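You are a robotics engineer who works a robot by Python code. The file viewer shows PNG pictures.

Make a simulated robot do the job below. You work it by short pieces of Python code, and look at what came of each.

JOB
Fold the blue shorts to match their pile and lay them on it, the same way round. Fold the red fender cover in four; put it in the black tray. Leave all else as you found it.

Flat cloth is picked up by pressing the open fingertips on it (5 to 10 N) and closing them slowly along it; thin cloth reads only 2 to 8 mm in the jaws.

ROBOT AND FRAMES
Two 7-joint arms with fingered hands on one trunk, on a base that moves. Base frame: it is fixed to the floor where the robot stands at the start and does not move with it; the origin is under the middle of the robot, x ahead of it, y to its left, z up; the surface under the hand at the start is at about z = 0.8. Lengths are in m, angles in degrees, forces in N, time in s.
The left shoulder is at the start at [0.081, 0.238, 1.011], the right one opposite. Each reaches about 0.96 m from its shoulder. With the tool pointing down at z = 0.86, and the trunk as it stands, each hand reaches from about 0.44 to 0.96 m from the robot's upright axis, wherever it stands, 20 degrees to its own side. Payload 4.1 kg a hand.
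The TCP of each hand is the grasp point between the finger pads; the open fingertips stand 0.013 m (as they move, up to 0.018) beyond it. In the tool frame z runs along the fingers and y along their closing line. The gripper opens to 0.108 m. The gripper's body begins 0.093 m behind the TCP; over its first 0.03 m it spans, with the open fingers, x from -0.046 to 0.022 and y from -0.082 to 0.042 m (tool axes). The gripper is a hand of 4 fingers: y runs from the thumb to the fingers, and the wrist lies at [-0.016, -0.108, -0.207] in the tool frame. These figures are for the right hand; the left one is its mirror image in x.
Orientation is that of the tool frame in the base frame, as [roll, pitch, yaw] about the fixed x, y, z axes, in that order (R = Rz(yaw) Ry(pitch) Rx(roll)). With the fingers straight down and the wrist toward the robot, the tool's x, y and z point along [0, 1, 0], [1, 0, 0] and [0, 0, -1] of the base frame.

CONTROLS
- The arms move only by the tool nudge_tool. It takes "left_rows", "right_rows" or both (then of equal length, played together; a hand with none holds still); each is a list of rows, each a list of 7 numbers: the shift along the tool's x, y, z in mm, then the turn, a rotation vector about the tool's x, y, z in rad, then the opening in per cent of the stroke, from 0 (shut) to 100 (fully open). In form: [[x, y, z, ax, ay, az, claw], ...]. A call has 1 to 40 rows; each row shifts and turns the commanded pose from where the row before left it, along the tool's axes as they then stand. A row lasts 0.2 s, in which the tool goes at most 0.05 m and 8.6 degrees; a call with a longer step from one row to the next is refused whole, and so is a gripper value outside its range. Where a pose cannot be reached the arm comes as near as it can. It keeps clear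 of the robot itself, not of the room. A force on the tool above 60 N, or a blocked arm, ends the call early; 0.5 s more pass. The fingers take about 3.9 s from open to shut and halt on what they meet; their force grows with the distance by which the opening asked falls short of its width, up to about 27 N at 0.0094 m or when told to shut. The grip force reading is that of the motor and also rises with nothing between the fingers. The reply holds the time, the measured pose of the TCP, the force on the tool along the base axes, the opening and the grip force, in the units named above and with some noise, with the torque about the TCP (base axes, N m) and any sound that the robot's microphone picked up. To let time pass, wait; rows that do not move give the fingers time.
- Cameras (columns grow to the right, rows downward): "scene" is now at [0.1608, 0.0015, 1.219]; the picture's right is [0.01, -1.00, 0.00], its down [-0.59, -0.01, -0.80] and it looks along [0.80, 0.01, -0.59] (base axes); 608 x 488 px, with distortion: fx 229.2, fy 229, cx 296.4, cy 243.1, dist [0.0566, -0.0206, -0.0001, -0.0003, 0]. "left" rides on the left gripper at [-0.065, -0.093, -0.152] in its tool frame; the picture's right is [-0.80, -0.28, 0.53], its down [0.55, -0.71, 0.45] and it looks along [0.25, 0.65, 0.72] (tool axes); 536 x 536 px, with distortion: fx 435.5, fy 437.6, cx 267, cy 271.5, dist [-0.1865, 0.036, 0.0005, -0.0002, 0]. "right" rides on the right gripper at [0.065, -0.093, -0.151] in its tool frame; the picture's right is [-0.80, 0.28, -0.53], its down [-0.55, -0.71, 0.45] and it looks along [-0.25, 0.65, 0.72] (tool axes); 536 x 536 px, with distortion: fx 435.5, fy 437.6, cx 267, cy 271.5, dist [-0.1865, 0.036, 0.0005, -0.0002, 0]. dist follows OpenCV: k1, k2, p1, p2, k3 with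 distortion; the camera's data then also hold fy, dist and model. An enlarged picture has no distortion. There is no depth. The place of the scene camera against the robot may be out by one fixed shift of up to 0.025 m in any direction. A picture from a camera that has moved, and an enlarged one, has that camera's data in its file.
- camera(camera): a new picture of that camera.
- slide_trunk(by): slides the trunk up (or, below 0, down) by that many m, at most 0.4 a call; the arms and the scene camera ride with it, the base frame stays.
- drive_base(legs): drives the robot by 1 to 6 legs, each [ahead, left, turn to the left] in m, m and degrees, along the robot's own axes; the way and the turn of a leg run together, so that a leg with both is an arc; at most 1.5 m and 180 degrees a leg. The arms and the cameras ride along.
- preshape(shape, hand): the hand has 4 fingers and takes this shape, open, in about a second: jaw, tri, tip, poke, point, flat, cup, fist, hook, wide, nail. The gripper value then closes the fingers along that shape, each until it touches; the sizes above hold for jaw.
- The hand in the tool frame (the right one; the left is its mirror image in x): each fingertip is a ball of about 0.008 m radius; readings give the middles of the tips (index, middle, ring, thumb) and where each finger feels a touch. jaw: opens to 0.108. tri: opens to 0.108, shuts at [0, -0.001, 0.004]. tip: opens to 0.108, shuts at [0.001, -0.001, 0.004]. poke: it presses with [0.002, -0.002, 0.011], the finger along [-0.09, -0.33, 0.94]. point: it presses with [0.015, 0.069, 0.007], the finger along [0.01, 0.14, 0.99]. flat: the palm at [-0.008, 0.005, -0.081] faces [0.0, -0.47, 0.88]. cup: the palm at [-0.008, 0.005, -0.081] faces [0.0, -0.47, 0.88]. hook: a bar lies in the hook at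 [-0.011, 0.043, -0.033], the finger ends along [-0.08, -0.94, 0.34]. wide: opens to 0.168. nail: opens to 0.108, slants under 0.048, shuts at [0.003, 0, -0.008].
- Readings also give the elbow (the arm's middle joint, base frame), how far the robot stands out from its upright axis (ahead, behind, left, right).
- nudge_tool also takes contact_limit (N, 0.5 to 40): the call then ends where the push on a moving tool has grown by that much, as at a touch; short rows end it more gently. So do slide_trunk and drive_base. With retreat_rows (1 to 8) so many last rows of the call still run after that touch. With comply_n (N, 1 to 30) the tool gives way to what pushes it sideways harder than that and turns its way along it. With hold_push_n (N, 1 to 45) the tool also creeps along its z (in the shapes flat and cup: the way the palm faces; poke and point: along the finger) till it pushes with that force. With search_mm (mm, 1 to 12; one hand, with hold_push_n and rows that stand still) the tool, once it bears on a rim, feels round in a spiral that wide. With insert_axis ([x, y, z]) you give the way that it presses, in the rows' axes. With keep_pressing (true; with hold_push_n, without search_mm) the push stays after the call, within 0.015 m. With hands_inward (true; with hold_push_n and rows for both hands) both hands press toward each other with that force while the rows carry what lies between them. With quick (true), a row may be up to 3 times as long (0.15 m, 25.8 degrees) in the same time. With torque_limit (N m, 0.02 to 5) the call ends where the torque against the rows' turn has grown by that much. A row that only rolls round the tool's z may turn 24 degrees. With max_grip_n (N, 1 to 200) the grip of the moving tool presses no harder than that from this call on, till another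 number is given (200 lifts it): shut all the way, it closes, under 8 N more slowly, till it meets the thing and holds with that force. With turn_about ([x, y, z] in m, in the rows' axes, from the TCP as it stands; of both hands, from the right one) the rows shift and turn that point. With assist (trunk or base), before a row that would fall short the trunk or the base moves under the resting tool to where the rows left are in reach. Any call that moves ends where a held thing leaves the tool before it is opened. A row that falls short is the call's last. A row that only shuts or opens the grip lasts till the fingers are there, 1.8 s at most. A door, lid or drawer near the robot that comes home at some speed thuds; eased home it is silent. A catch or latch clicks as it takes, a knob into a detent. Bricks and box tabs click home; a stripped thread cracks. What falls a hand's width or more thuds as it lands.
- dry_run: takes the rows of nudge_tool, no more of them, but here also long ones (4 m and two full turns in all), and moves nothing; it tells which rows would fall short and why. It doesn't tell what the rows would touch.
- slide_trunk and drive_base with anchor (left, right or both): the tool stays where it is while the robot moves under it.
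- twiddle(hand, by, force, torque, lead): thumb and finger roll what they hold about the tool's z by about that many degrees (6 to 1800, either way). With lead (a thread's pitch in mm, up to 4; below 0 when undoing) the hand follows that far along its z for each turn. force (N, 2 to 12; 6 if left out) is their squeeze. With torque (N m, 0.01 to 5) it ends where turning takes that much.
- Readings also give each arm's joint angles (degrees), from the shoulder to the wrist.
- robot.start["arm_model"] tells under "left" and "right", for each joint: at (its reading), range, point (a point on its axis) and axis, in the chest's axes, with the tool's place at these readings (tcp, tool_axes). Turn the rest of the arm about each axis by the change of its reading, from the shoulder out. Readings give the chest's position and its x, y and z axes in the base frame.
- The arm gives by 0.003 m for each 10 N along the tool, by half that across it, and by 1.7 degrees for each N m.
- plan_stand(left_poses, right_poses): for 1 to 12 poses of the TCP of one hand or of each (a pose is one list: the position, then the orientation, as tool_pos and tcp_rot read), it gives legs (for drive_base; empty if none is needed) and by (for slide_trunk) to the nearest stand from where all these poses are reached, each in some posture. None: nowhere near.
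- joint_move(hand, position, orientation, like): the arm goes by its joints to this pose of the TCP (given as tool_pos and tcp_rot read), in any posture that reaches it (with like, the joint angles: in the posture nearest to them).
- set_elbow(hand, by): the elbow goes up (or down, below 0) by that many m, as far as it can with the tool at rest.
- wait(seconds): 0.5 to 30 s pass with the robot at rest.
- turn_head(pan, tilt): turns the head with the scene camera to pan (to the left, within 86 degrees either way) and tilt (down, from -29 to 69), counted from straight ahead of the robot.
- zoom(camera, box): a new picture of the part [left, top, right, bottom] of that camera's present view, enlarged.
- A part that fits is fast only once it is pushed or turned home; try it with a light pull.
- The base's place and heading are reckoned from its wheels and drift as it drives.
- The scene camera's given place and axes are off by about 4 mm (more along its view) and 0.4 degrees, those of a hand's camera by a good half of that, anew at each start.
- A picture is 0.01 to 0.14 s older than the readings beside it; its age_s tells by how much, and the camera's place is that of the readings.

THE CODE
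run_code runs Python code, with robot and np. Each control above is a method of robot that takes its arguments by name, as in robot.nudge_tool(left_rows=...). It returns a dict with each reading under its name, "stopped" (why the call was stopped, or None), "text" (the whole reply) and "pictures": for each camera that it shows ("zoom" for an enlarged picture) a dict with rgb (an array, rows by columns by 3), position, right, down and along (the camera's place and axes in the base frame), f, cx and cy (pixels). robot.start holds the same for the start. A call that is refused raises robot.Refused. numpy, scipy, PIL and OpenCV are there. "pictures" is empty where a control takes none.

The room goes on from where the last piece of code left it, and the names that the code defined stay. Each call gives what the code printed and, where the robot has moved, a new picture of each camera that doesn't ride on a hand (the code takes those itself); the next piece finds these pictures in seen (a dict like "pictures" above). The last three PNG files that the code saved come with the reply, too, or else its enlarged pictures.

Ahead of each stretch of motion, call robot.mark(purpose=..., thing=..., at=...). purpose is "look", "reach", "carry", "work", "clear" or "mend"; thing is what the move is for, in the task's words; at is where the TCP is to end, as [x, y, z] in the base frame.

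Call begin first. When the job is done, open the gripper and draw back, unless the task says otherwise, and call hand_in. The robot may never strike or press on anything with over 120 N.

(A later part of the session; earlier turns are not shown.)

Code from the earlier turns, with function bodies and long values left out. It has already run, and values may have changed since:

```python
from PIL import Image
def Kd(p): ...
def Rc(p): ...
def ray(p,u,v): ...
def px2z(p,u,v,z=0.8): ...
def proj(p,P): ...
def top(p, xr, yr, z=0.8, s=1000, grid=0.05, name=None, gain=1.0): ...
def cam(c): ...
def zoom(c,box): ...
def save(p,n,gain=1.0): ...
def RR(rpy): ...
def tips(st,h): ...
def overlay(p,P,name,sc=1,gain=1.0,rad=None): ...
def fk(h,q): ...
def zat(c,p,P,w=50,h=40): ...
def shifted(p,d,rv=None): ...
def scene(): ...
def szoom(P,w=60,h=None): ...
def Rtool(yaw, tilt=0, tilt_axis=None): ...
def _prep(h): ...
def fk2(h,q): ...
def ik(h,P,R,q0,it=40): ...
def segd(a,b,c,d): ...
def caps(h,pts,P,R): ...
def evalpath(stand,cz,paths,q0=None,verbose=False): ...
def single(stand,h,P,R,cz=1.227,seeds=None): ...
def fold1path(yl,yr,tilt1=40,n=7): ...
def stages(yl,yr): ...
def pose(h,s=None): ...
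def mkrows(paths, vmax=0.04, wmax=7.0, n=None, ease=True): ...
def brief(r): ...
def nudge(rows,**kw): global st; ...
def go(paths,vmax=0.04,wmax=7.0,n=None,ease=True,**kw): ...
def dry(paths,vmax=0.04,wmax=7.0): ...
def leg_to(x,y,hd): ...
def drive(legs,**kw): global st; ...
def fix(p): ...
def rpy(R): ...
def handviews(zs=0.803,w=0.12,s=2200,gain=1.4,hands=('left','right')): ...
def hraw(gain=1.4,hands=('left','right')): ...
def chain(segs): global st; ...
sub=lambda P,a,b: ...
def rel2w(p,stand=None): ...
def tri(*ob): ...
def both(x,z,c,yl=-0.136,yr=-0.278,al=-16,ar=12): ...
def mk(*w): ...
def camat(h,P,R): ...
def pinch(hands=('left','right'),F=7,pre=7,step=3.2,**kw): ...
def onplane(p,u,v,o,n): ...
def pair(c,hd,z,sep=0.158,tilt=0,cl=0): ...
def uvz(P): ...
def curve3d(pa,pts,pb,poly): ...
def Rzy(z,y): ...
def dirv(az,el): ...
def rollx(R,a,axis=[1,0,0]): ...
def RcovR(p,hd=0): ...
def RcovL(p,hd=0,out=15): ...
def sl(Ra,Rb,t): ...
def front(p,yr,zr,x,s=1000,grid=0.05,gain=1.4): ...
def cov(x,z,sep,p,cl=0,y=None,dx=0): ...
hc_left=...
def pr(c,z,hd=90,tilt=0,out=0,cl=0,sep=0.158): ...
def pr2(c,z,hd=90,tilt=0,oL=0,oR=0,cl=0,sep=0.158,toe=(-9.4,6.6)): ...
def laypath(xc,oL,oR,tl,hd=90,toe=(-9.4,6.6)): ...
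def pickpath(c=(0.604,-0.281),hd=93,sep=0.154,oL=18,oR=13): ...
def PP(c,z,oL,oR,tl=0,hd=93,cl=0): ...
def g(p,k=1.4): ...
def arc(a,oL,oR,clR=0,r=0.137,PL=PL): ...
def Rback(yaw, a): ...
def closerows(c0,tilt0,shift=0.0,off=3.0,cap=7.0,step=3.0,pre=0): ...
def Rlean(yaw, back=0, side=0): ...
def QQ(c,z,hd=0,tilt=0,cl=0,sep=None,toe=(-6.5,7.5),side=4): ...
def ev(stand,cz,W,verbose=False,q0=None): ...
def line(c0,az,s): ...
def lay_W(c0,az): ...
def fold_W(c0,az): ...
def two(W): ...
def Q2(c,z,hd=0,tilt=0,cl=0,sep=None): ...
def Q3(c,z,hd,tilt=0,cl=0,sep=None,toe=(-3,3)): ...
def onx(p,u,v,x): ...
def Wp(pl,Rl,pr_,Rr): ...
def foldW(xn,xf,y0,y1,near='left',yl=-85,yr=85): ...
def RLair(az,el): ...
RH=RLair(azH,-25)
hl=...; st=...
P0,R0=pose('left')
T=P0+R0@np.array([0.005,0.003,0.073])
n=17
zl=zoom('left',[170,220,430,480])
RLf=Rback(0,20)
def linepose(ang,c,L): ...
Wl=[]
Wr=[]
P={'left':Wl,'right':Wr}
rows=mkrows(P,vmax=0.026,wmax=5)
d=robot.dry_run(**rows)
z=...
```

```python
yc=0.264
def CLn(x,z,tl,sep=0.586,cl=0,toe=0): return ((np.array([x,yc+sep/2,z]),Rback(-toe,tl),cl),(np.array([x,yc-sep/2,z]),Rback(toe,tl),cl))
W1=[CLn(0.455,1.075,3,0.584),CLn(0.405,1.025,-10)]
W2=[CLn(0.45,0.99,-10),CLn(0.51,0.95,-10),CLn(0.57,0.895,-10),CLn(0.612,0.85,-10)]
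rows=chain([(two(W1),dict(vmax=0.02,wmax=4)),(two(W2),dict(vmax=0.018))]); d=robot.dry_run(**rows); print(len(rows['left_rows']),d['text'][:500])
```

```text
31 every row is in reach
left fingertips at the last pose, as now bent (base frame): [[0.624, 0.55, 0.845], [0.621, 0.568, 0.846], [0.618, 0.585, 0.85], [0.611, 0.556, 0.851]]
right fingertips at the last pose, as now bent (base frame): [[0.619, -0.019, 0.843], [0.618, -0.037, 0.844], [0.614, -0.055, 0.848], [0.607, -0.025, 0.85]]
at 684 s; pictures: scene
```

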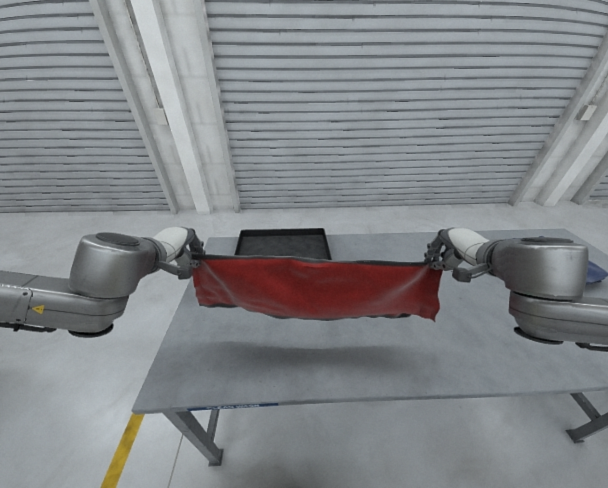

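```python
W1=[CLn(0.455,1.085,3,0.584),CLn(0.405,1.04,-10)]
W2=[CLn(0.45,0.998,-10),CLn(0.51,0.953,-10),CLn(0.57,0.898,-10),CLn(0.612,0.853,-10)]
rows=chain([(two(W1),dict(vmax=0.02,wmax=4)),(two(W2),dict(vmax=0.018))]); d=robot.dry_run(**rows); print(len(rows['left_rows']),d['text'][:100])
if 'every row is in reach' in d['text']:
    robot.mark(purpose='work',thing='red fender cover, first fold',at=[0.632,-0.029,0.823])
    nudge(rows); hraw()
    z=szoom([0.54,0.265,0.83],150,120); Image.fromarray(g(z,1.5)).resize((1216,976),Image.BICUBIC).save('a.png')
    top(z,(0.36,0.76),(-0.15,0.68),z=0.81,s=1400,grid=0.05,name='b.png',gain=1.4)
```

```text
31 every row is in reach
left fingertips at the last pose, as now bent (base frame): [[0.624, 0.551, 0.
t 691.6 stopped None base [-0.0827, 0.2919, 0.4] chest z 1.302
  left [0.6125, 0.5575, 0.8533] [-170.2, -0.2, 90.0] F [0.0, 0.7, -0.9] w 0.0058 g 20.1 q [78.9, 51.3, -119.4, 91.3, 44.2, -32.2, 92.6] elb [0.333, 0.733, 1.299]
  right [0.6114, -0.0269, 0.8528] [-169.7, -0.2, 90.0] F [-1.5, -0.6, 0.6] w 0.0 g 19.5 q [53.2, 56.8, -78.4, 90.4, 47.6, -48.8, 62.0] elb [0.266, -0.209, 1.2]
  extra: ["left joints allow a turn about the tool's z of: [90.0, -110.0]", "right joints allow a turn about the tool's z of: [120.0, -30.0]"]
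at 692 s; pictures: scene, h.png, a.png, b.png
```

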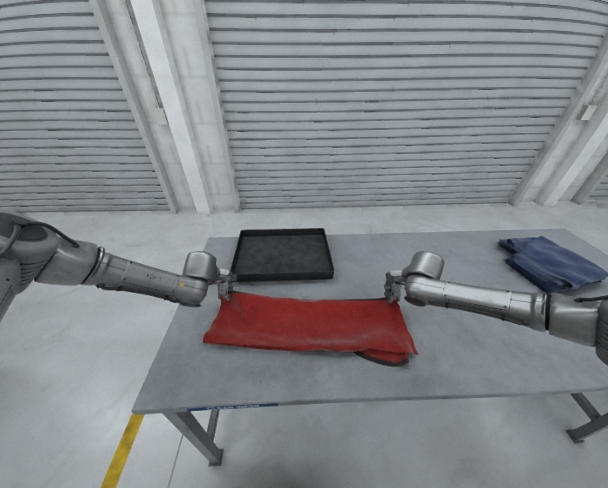

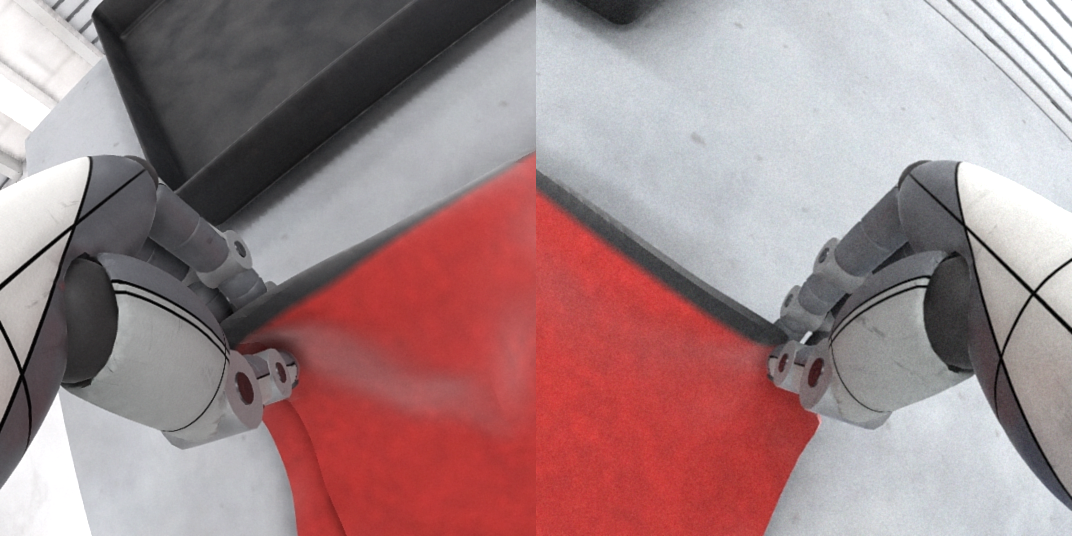

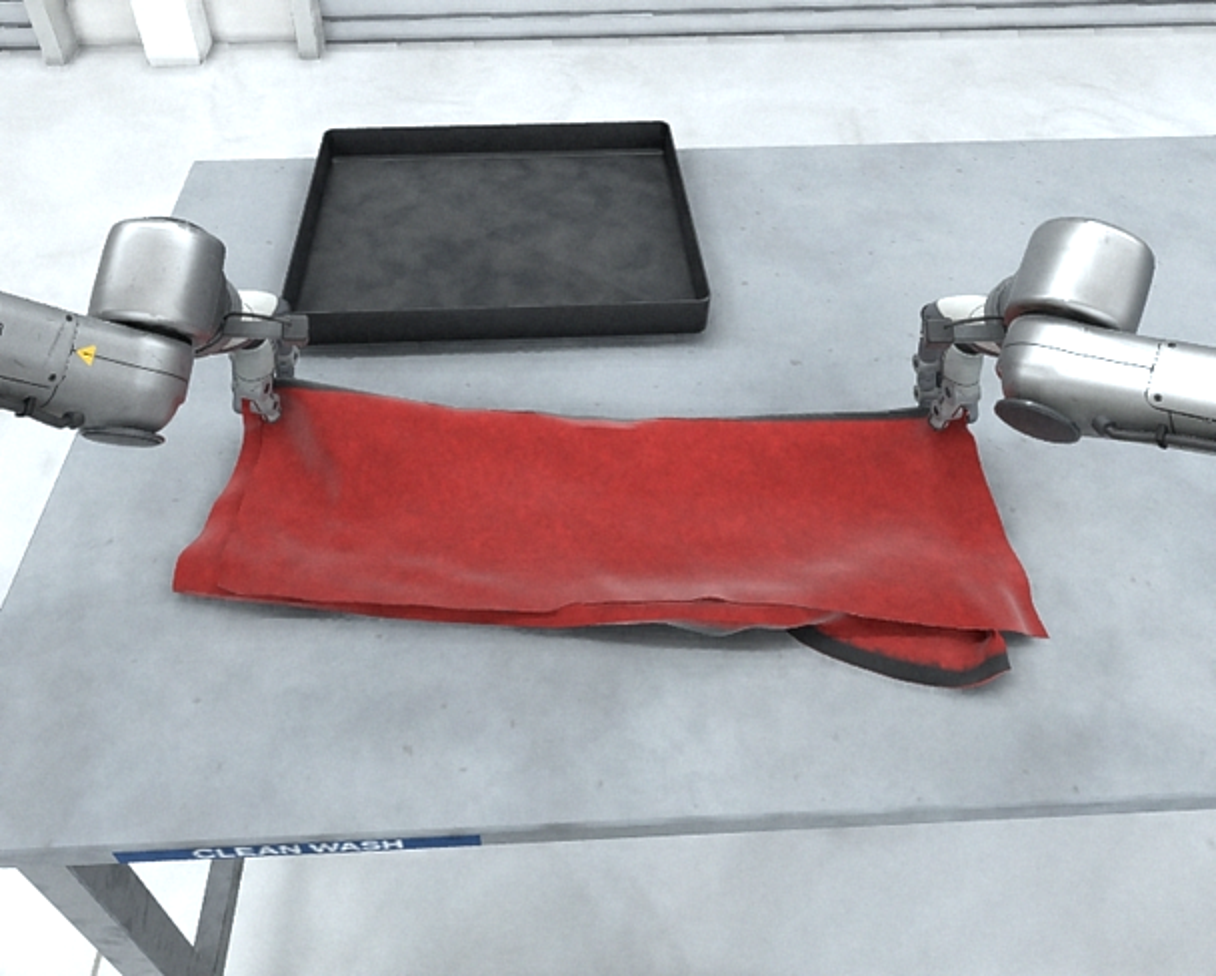

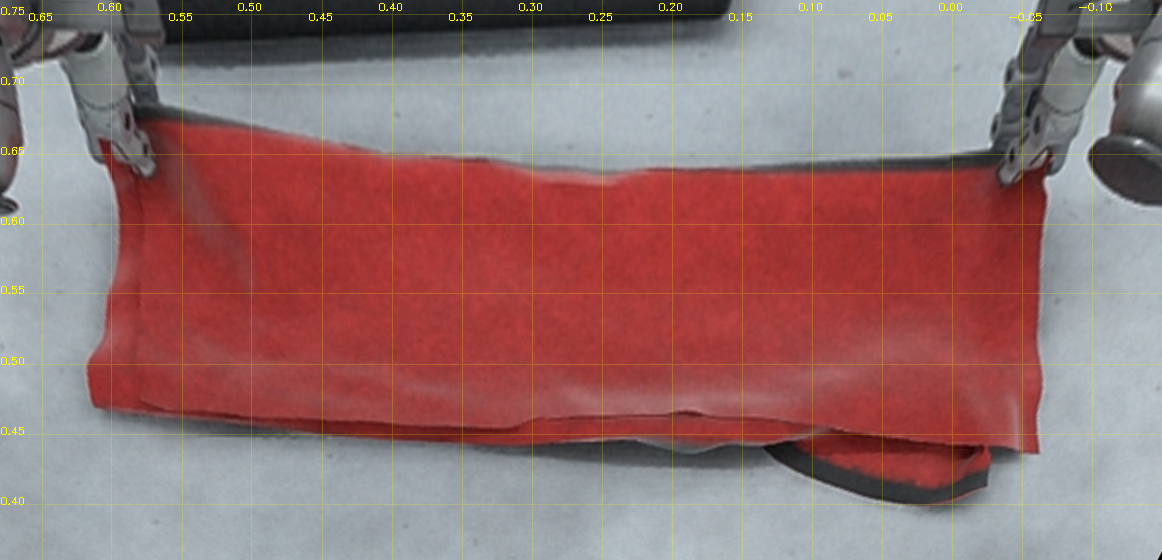

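```python
W=[CLn(0.65,0.852,-8,0.584),CLn(0.682,0.848,-5,0.584)]
rows=mkrows(two(W),vmax=0.011); d=robot.dry_run(**rows); print(len(rows['left_rows']),d['text'][:300])
if 'every row is in reach' in d['text']:
    nudge(rows); hraw()
    z=szoom([0.58,0.265,0.83],150,120); Image.fromarray(g(z,1.5)).resize((1216,976),Image.BICUBIC).save('a.png')
    top(z,(0.40,0.80),(-0.15,0.68),z=0.81,s=1400,grid=0.05,name='b.png',gain=1.4)
```

```text
9 every row is in reach
left fingertips at the last pose, as now bent (base frame): [[0.694, 0.549, 0.843], [0.691, 0.567, 0.844], [0.688, 0.584, 0.847], [0.68, 0.555, 0.848]]
right fingertips at the last pose, as now bent (base frame): [[0.692, -0.022, 0.842], [0.689, -0.039, 0.843], [0.684, -0.057, 
t 693.9 stopped None base [-0.0827, 0.2919, 0.4] chest z 1.3022
  left [0.6818, 0.5567, 0.8477] [-175.0, -0.1, 90.3] F [-0.6, -0.6, 0.4] w 0.0058 g 20.5 q [77.2, 44.7, -118.6, 76.8, 47.0, -26.8, 89.2] elb [0.351, 0.699, 1.274]
  right [0.682, -0.0276, 0.848] [-175.1, -0.1, 90.1] F [-0.9, -0.2, 0.8] w 0.0 g 19.9 q [55.0, 49.4, -77.4, 75.4, 47.5, -42.6, 56.8] elb [0.294, -0.17, 1.182]
  extra: ["left joints allow a turn about the tool's z of: [30.0, -90.0]", "right joints allow a turn about the tool's z of: [90.0, -20.0]"]
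at 694 s; pictures: scene, h.png, a.png, b.png
```

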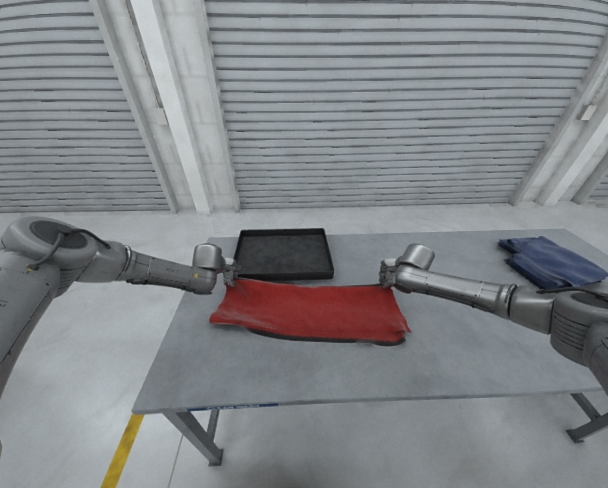

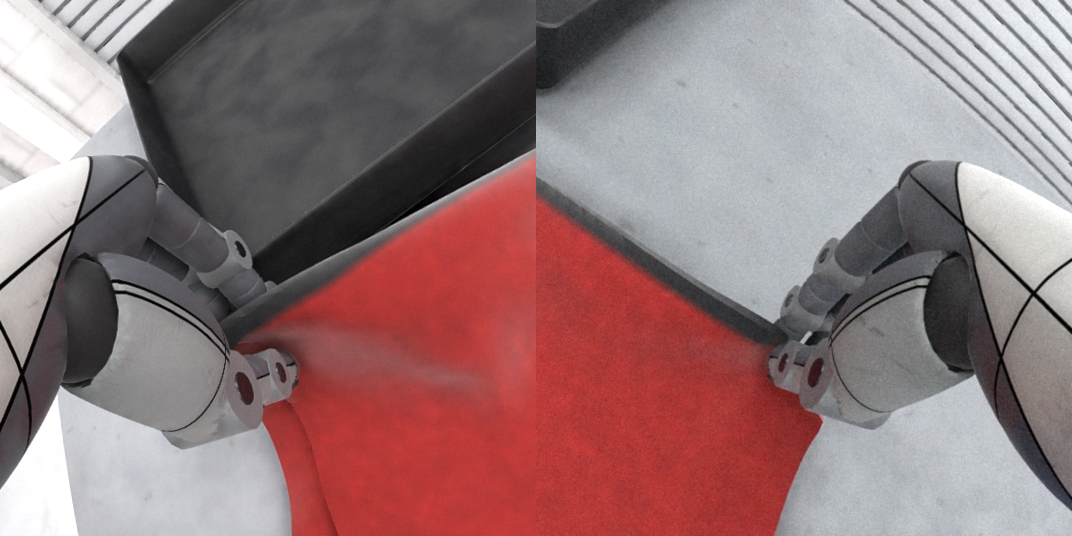

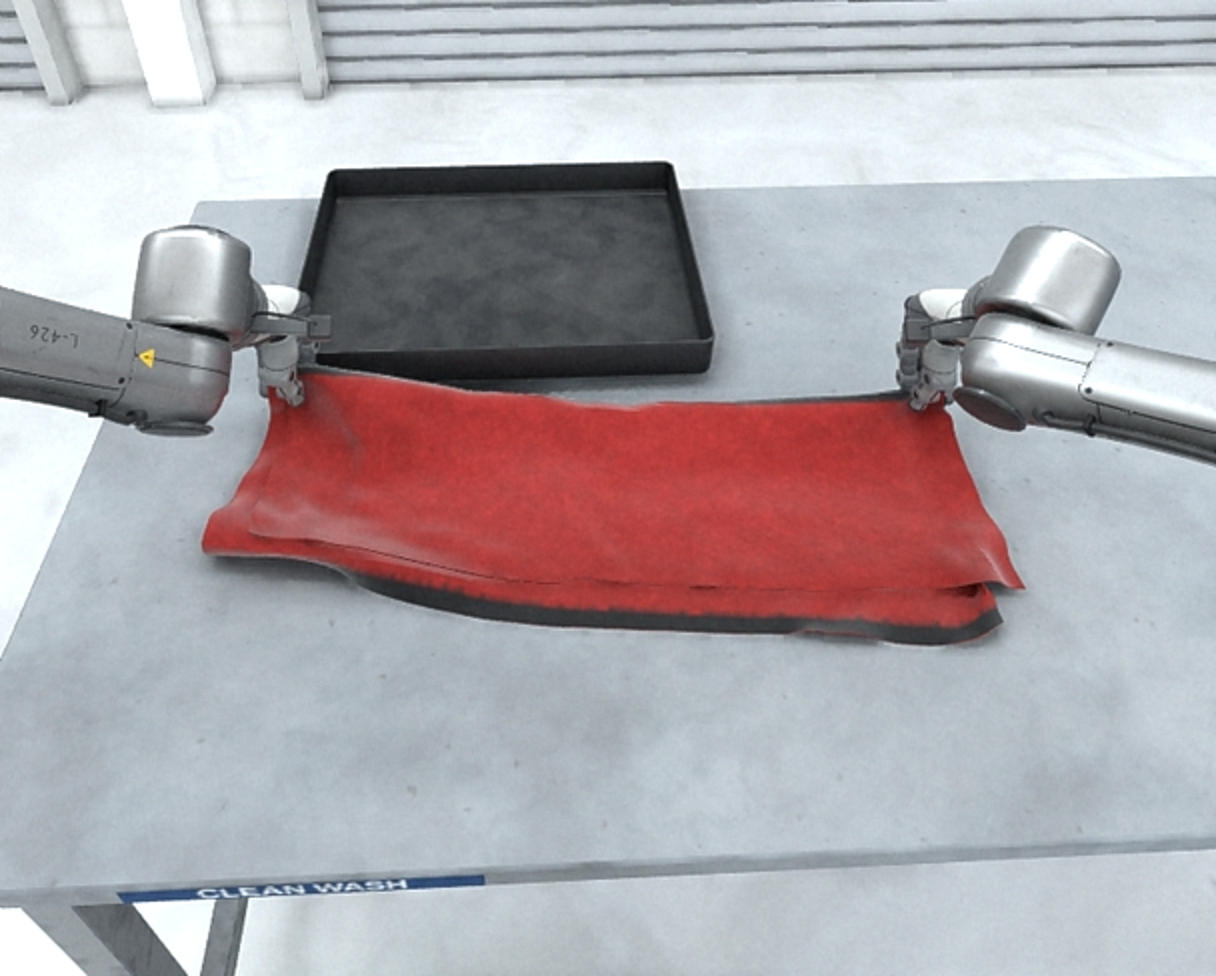

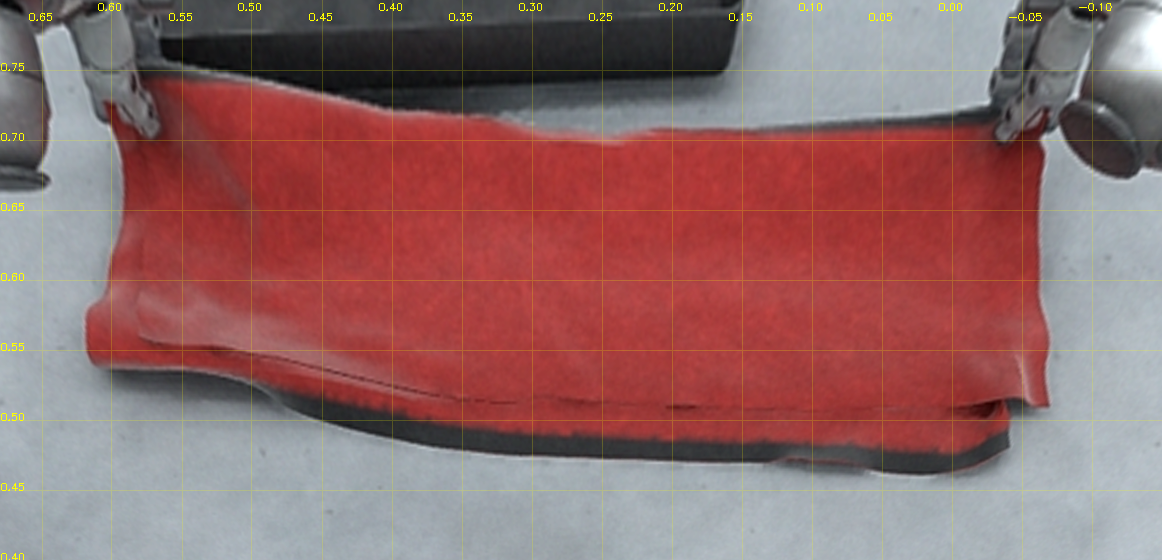

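```python
print(st['right_fingertips'],st['left_fingertips'])
print('table edge',px2z(z,600/2,862/2,0.8).round(3),px2z(z,100/2,903/2,0.8).round(3),px2z(z,1100/2,832/2,0.8).round(3))
zr=zoom('right',[150,270,330,450]); save(zr,'a.png',1.7)
zc=szoom([0.55,0.57,0.82],26,21); save(zc,'b.png',1.6)
zd=szoom([0.50,-0.03,0.82],26,21); save(zd,'c.png',1.6)
```

```text
[[0.0069, 0.009, 0.0054], [-0.01, 0.0067, 0.0041], [-0.0281, 0.0016, 0.0007], [0.0018, -0.003, 0.0013]] [[-0.0082, 0.0118, 0.0036], [0.0096, 0.0091, 0.0033], [0.0271, 0.0056, 0.0001], [-0.0017, -0.0017, -0.0005]]
table edge [0.313 0.282 0.8  ] [0.288 0.606 0.8  ] [ 0.333 -0.057  0.8  ]
at 694 s; pictures: a.png, b.png, c.png
```

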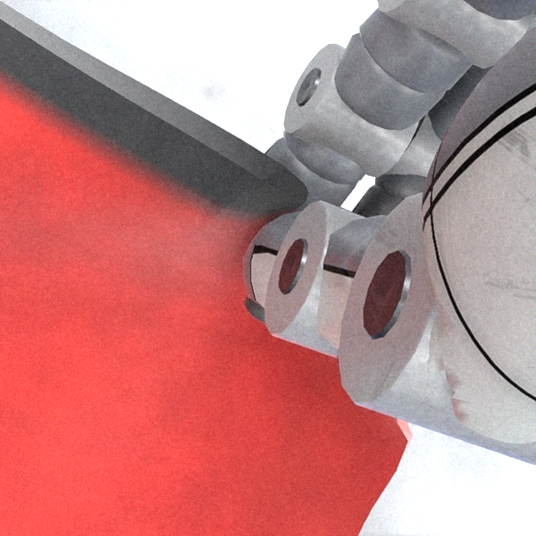

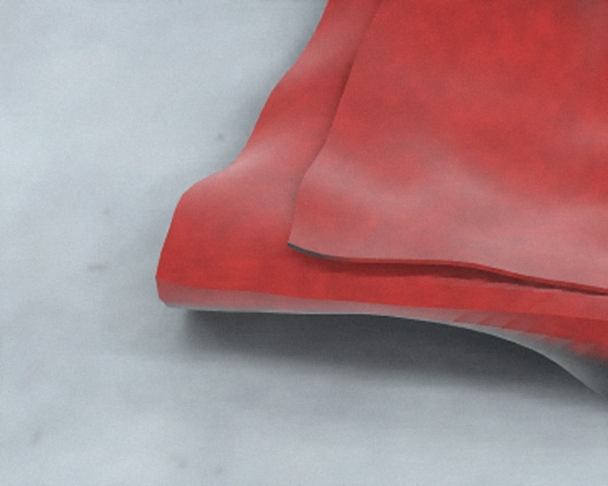

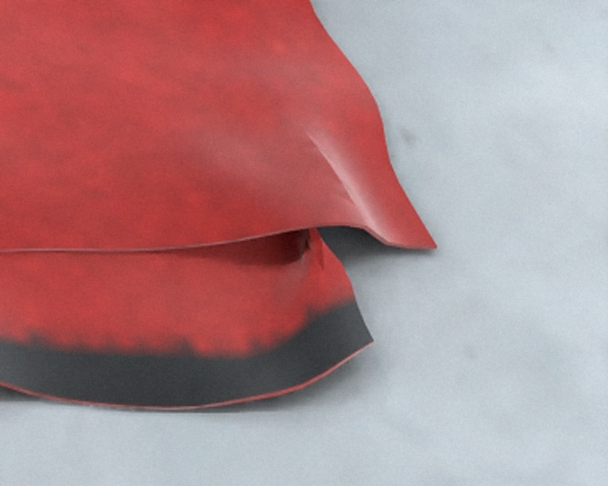

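```python
P={'left':[(np.array([0.707,0.554,0.874]),Rback(0,0),0)],'right':[(np.array([0.695,-0.029,0.848]),Rback(0,-5),0)]}
rows=mkrows(P,vmax=0.009); d=robot.dry_run(**rows); print(len(rows['left_rows']),d['text'][:300])
if 'every row is in reach' in d['text']:
    nudge(rows)
    z=szoom([0.60,0.265,0.83],150,120); Image.fromarray(g(z,1.5)).resize((1216,976),Image.BICUBIC).save('a.png')
    top(z,(0.42,0.82),(-0.15,0.68),z=0.81,s=1400,grid=0.05,name='b.png',gain=1.4)
    zc=szoom([0.57,0.57,0.82],26,21); save(zc,'c.png',1.6)
```

```text
6 every row is in reach
left fingertips at the last pose, as now bent (base frame): [[0.719, 0.547, 0.87], [0.716, 0.565, 0.871], [0.713, 0.582, 0.874], [0.705, 0.553, 0.874]]
right fingertips at the last pose, as now bent (base frame): [[0.704, -0.023, 0.842], [0.702, -0.04, 0.844], [0.697, -0.058, 0
t 695.8 stopped None base [-0.0827, 0.2918, 0.4] chest z 1.3007
  left [0.7076, 0.5545, 0.8739] [-179.9, 0.2, 89.8] F [-1.5, 0.1, 0.1] w 0.0058 g 19.7 q [77.6, 45.5, -116.6, 75.8, 40.8, -26.5, 92.7] elb [0.349, 0.703, 1.278]
  right [0.6955, -0.029, 0.8484] [-175.0, -0.1, 89.6] F [-1.7, 1.2, 0.6] w 0.0 g 19.8 q [56.2, 47.8, -77.5, 71.8, 49.8, -42.2, 54.6] elb [0.302, -0.16, 1.181]
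  extra: ["left joints allow a turn about the tool's z of: [60.0, -90.0]", "right joints allow a turn about the tool's z of: [80.0, -20.0]"]
at 696 s; pictures: scene, a.png, b.png, c.png
```

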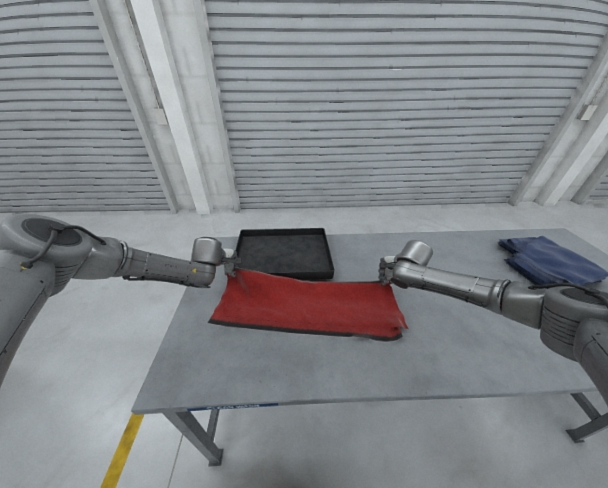

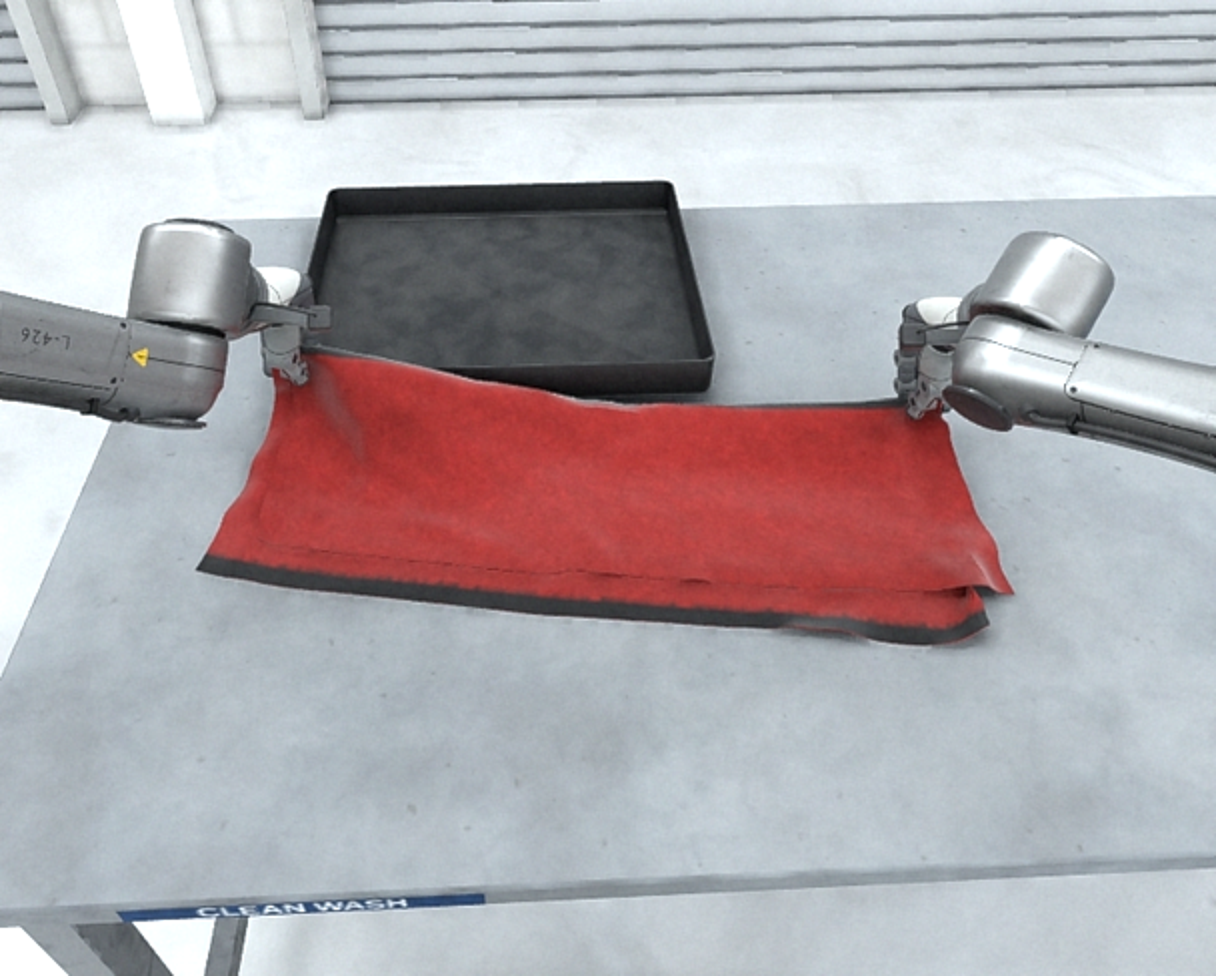

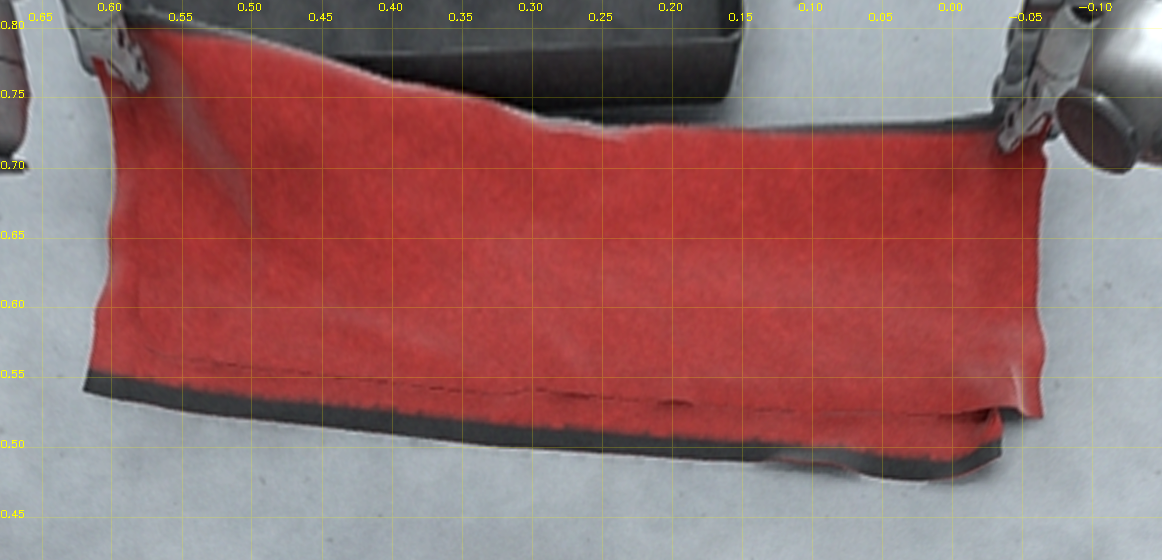

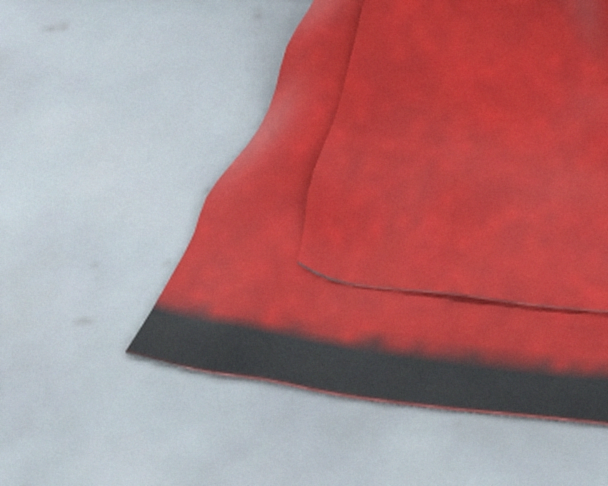

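```python
segs=[({'left':[(np.array([0.697,0.555,0.84]),Rback(0,7),0)],'right':[(np.array([0.702,-0.029,0.826]),Rback(0,0),0)]},dict(n=5)),
      ({'left':[(np.array([0.683,0.555,0.842]),Rback(0,7),28)],'right':[(np.array([0.703,-0.029,0.827]),Rback(0,0),28)]},dict(n=7,ease=False)),
      ({'left':[(np.array([0.679,0.556,0.875]),Rback(0,7),30),(np.array([0.665,0.56,0.915]),Rback(-12,5),28),(np.array([0.60,0.56,0.885]),Rback(-55,0),8)],
        'right':[(np.array([0.703,-0.029,0.86]),Rback(0,0),30),(np.array([0.675,-0.025,0.895]),Rback(12,0),28),(np.array([0.555,-0.005,0.885]),Rback(55,0),8)]},dict(vmax=0.02,wmax=5.5))]
rows=chain(segs); d=robot.dry_run(**rows); print(len(rows['left_rows']),d['text'][:300])
if 'every row is in reach' in d['text']:
    a={k:v[:5] for k,v in rows.items()}; b={k:v[5:] for k,v in rows.items()}
    nudge(a)
    robot.mark(purpose='reach',thing='red fender cover, corners of the top layer',at=[0.59,0.56,0.816])
    nudge(b)
    z=szoom([0.60,0.265,0.83],150,120); 
    top(z,(0.42,0.82),(-0.15,0.68),z=0.808,s=1400,grid=0.05,name='b.png',gain=1.4)
    handviews(0.807,w=0.13,s=2200)
```

```text
28 every row is in reach
left fingertips at the last pose, as now bent (base frame): [[0.6, 0.545, 0.881], [0.613, 0.558, 0.882], [0.626, 0.57, 0.885], [0.597, 0.56, 0.885]]
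right fingertips at the last pose, as now bent (base frame): [[0.554, 0.005, 0.88], [0.567, -0.006, 0.881], [0.579, -0.021, 0.884
t 697.4 stopped None base [-0.0827, 0.2919, 0.4] chest z 1.3014
  left [0.6971, 0.5544, 0.8399] [173.1, 0.2, 90.1] F [-0.5, 0.4, 0.5] w 0.0058 g 19.7 q [66.4, 46.6, -106.3, 75.1, 17.9, -30.4, 103.4] elb [0.324, 0.726, 1.22]
  right [0.7025, -0.0301, 0.8254] [-179.7, 0.0, 90.0] F [-0.4, 0.0, 0.6] w 0.0 g 20.2 q [53.2, 46.1, -77.8, 68.9, 40.8, -36.3, 59.8] elb [0.295, -0.156, 1.161]
  extra: ["left joints allow a turn about the tool's z of: [70.0, -100.0]", "right joints allow a turn about the tool's z of: [80.0, -20.0]"]
t 702.7 stopped None base [-0.0827, 0.2919, 0.4] chest z 1.3025
  left [0.6001, 0.5591, 0.8848] [180.0, -0.2, 35.1] F [0.6, 0.0, 0.3] w 0.0096 g 0.0 q [81.2, 56.1, -128.4, 82.1, 18.0, 14.4, 70.6] elb [0.317, 0.758, 1.32]
  right [0.5549, -0.006, 0.8844] [180.0, 0.0, 145.3] F [-0.7, -0.2, 0.9] w 0.008 g 0.1 q [63.2, 67.8, -91.1, 99.8, 92.4, -22.1, -16.6] elb [0.251, -0.243, 1.279]
  extra: ["left joints allow a turn about the tool's z of: [80.0, -180.0]", "right joints allow a turn about the tool's z of: [0.0, 0.0]"]
at 703 s; pictures: scene, b.png, h.png, ht.png
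```

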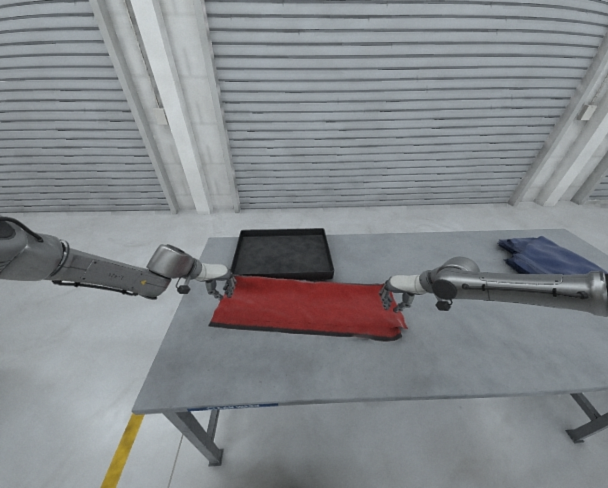

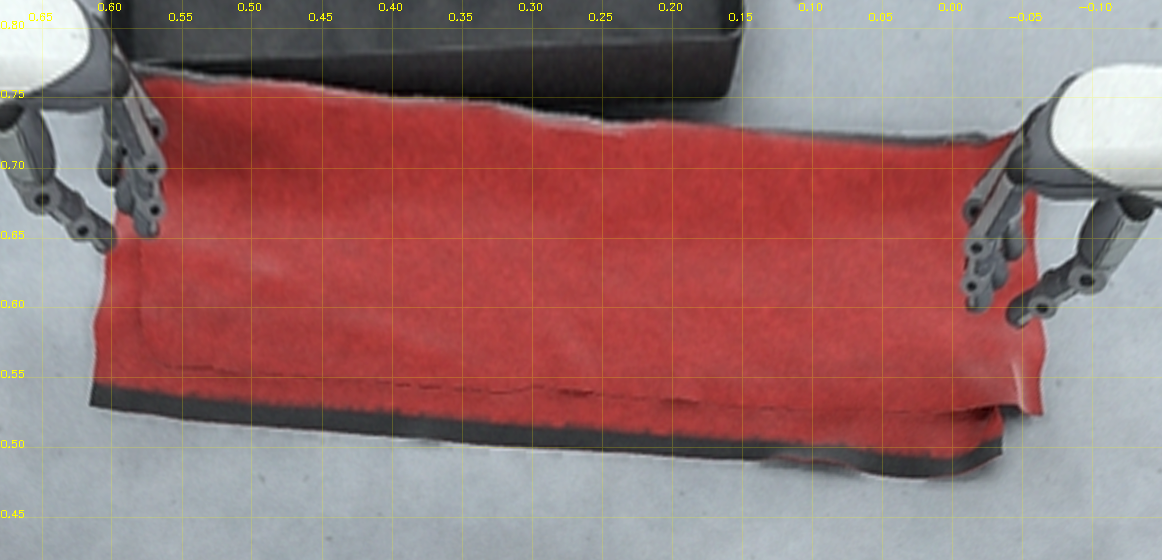

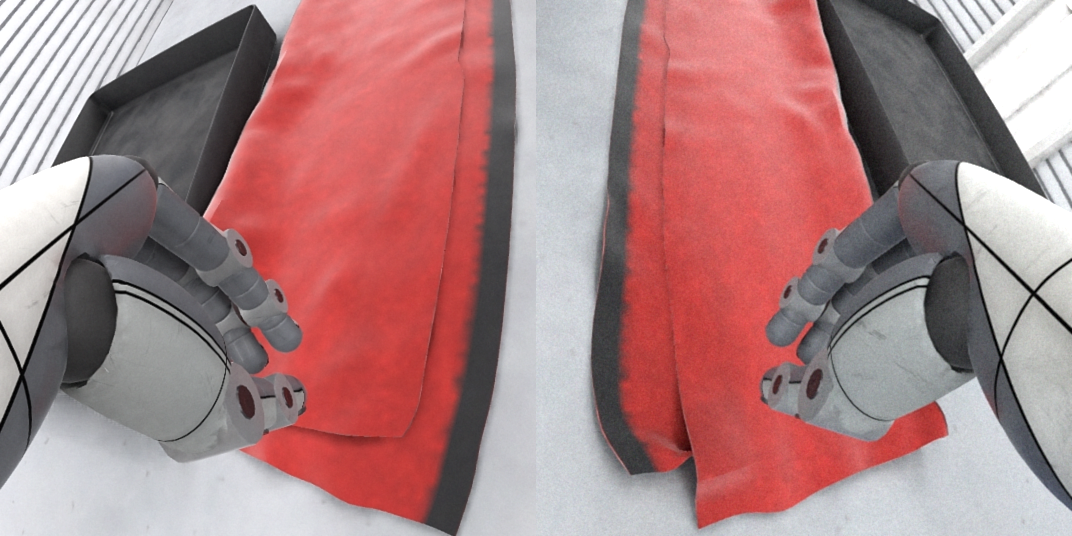

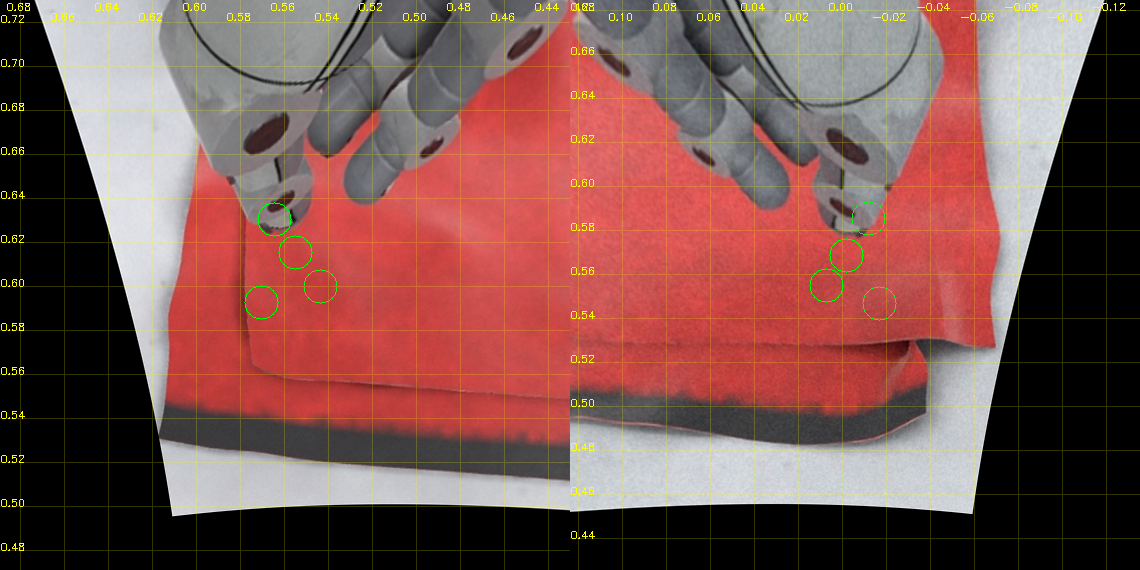

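```python
Rl_,Rr_=Rback(-58,0),Rback(55,0)
P={'left':[(np.array([0.586,0.554,0.822]),Rl_,4)],'right':[(np.array([0.551,-0.003,0.824]),Rr_,4)]}
rows=mkrows(P,vmax=0.014); d=robot.dry_run(**rows); print(d['text'][:300])
if 'every row is in reach' in d['text']:
    nudge(rows)
    n=9
    dl=Rl_.T@np.array([-0.034,0.036,0])*1000/n; dr=Rr_.T@np.array([-0.040,0.027,0])*1000/n
    rw={'left_rows':[[0,0,0,0,0,0,4]]*7+[[float(dl[0]),float(dl[1]),0,0,0,0,4]]*n+[[0,0,0,0,0,0,4]],
        'right_rows':[[0,0,0,0,0,0,4]]*7+[[float(dr[0]),float(dr[1]),0,0,0,0,4]]*n+[[0,0,0,0,0,0,4]]}
    print(robot.dry_run(**rw)['text'][:200])
    robot.mark(purpose='work',thing='red fender cover, matching the edges',at=[0.552,0.59,0.816])
    nudge(rw,hold_push_n=4)
    z=szoom([0.60,0.265,0.83],150,120); 
    top(z,(0.42,0.82),(-0.15,0.68),z=0.808,s=1400,grid=0.05,name='b.png',gain=1.4)
    handviews(0.807,w=0.13,s=2200)
```

```text
every row is in reach
left fingertips at the last pose, as now bent (base frame): [[0.585, 0.539, 0.817], [0.601, 0.55, 0.818], [0.616, 0.558, 0.822], [0.579, 0.566, 0.819]]
right fingertips at the last pose, as now bent (base frame): [[0.551, 0.011, 0.82], [0.565, 0.001, 0.82], [0.581, -0.009, 0.82
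t 704.6 stopped None base [-0.0827, 0.2919, 0.4] chest z 1.3011
  left [0.5856, 0.554, 0.8224] [180.0, 0.3, 32.0] F [0.2, 0.1, 0.4] w 0.0051 g 0.0 q [72.9, 52.7, -124.1, 76.7, 17.7, 15.8, 65.3] elb [0.317, 0.753, 1.266]
  right [0.5507, -0.0032, 0.8245] [-180.0, -0.1, 145.1] F [-0.2, -0.5, 0.9] w 0.0045 g 0.2 q [59.3, 63.0, -92.9, 94.4, 91.1, -17.8, -18.3] elb [0.26, -0.229, 1.243]
  extra: ["left joints allow a turn about the tool's z of: [70.0, -210.0]", "right joints allow a turn about the tool's z of: [0.0, 0.0]"]
every row is in reach
left fingertips at the last pose, as now bent (base frame): [[0.549, 0.58, 0.818], [0.565, 0.589, 0.819], [0.581, 0.596, 0.822], [0.547, 0.594, 0.821]]
right fingertips at the la
t 708.5 stopped None base [-0.0827, 0.2919, 0.4] chest z 1.3012
  left [0.5519, 0.5891, 0.8144] [179.8, 0.4, 31.9] F [1.3, -0.9, 5.5] w 0.0038 g 0.1 q [69.0, 58.3, -121.3, 80.8, 15.7, 15.3, 61.6] elb [0.289, 0.785, 1.263]
  right [0.5108, 0.0241, 0.8143] [179.9, 0.0, 144.7] F [-1.2, 0.5, 4.7] w 0.0038 g 0.0 q [51.8, 64.1, -89.4, 102.0, 63.9, -18.0, 4.7] elb [0.234, -0.243, 1.217]
  extra: ["left joints allow a turn about the tool's z of: [300.0, -190.0]", "right joints allow a turn about the tool's z of: [190.0, 0.0]"]
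at 709 s; pictures: scene, b.png, h.png, ht.png
```

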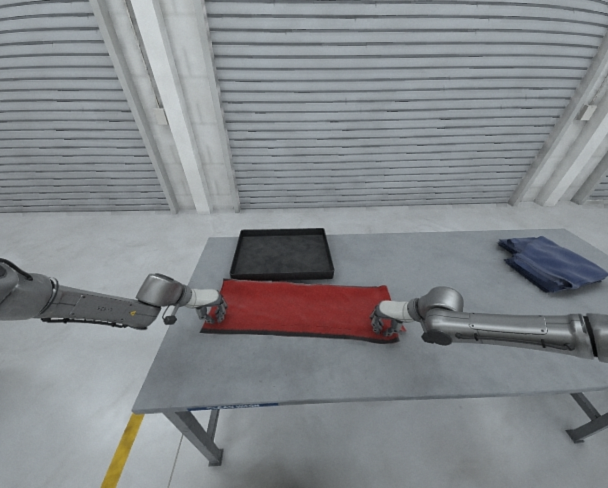

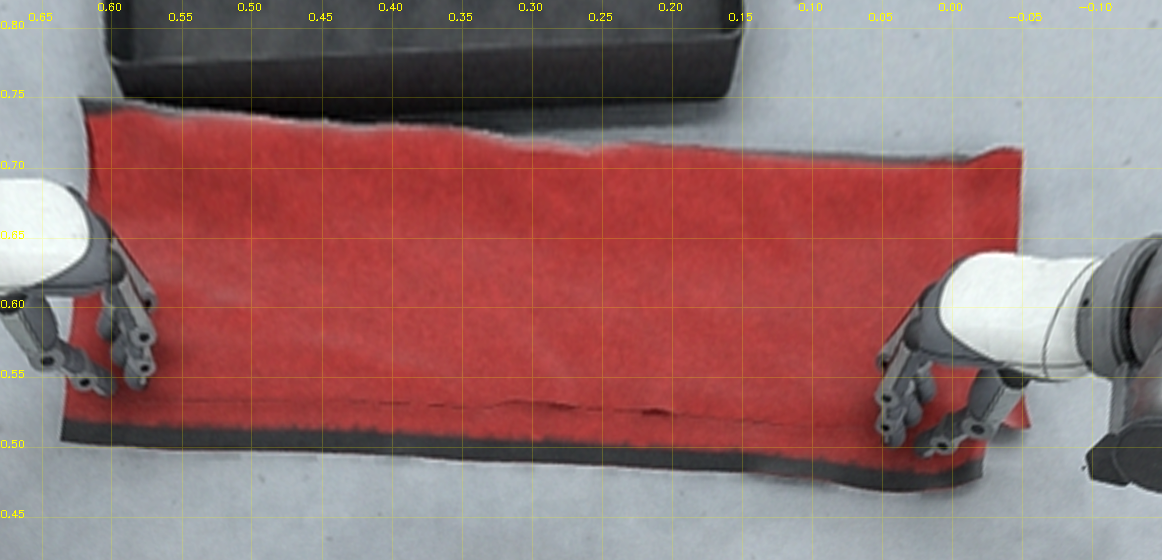

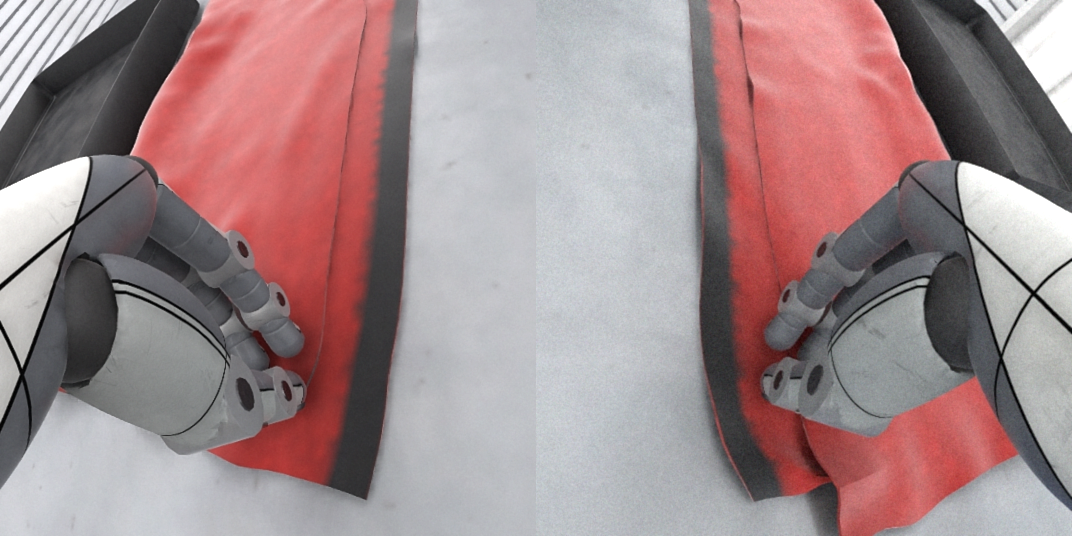

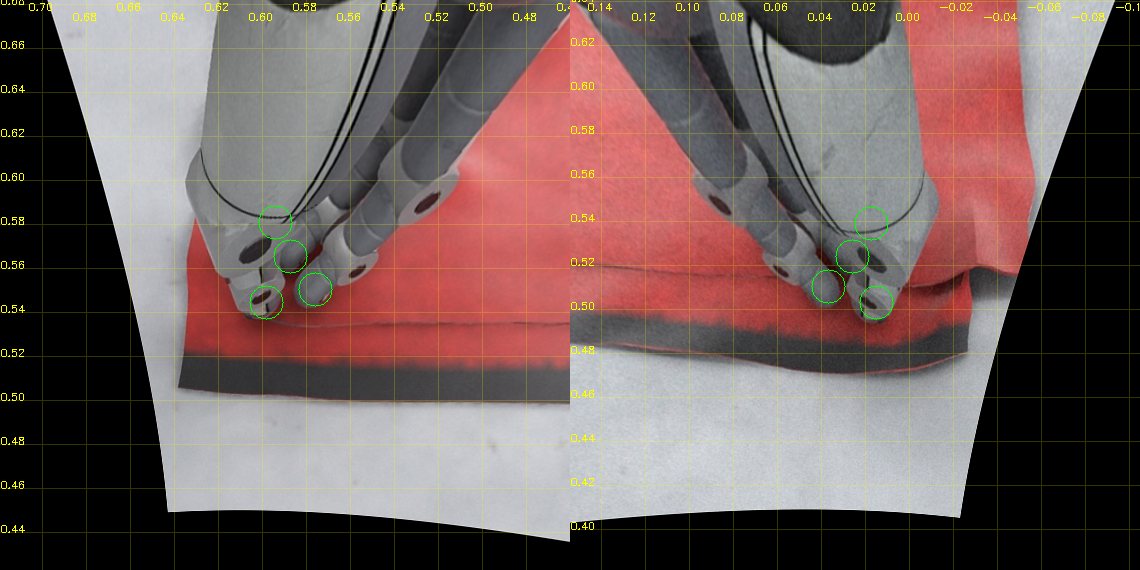

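```python
Rr_=Rback(62,0)
P={'left':[(np.array([0.554,0.584,0.832]),Rl_,12),(np.array([0.562,0.568,0.833]),Rl_,22)],
   'right':[(np.array([0.515,0.012,0.845]),Rback(57,0),14),(np.array([0.533,-0.043,0.862]),Rr_,30)]}
rows=mkrows(P,vmax=0.014); d=robot.dry_run(**rows); print(d['text'][:300])
if 'every row is in reach' in d['text']:
    robot.mark(purpose='reach',thing='red fender cover, corners of the top layer',at=[0.533,-0.043,0.816])
    nudge(rows)
    handviews(0.807,w=0.09,s=3200)
    zd=szoom([0.53,-0.03,0.82],22,18); save(zd,'c.png',1.6)
```

```text
every row is in reach
left fingertips at the last pose, as now bent (base frame): [[0.56, 0.556, 0.827], [0.576, 0.566, 0.827], [0.591, 0.574, 0.831], [0.555, 0.578, 0.828]]
right fingertips at the last pose, as now bent (base frame): [[0.53, -0.03, 0.857], [0.546, -0.04, 0.857], [0.561, -0.047, 0.8
t 711.2 stopped None base [-0.0827, 0.2919, 0.4] chest z 1.3007
  left [0.5618, 0.5695, 0.8312] [-179.7, -0.3, 31.9] F [0.8, 0.9, 0.6] w 0.0221 g 0.1 q [72.6, 57.5, -123.0, 83.0, 15.5, 12.9, 64.1] elb [0.299, 0.776, 1.278]
  right [0.5331, -0.0423, 0.8603] [-180.0, -0.1, 152.1] F [0.0, -0.2, 1.3] w 0.0301 g 0.1 q [58.4, 69.2, -85.7, 95.6, 109.8, -27.4, -42.5] elb [0.235, -0.254, 1.265]
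  extra: ["left joints allow a turn about the tool's z of: [360.0, -180.0]", "right joints allow a turn about the tool's z of: [0.0, -160.0]"]
at 711 s; pictures: scene, h.png, ht.png, c.png
```

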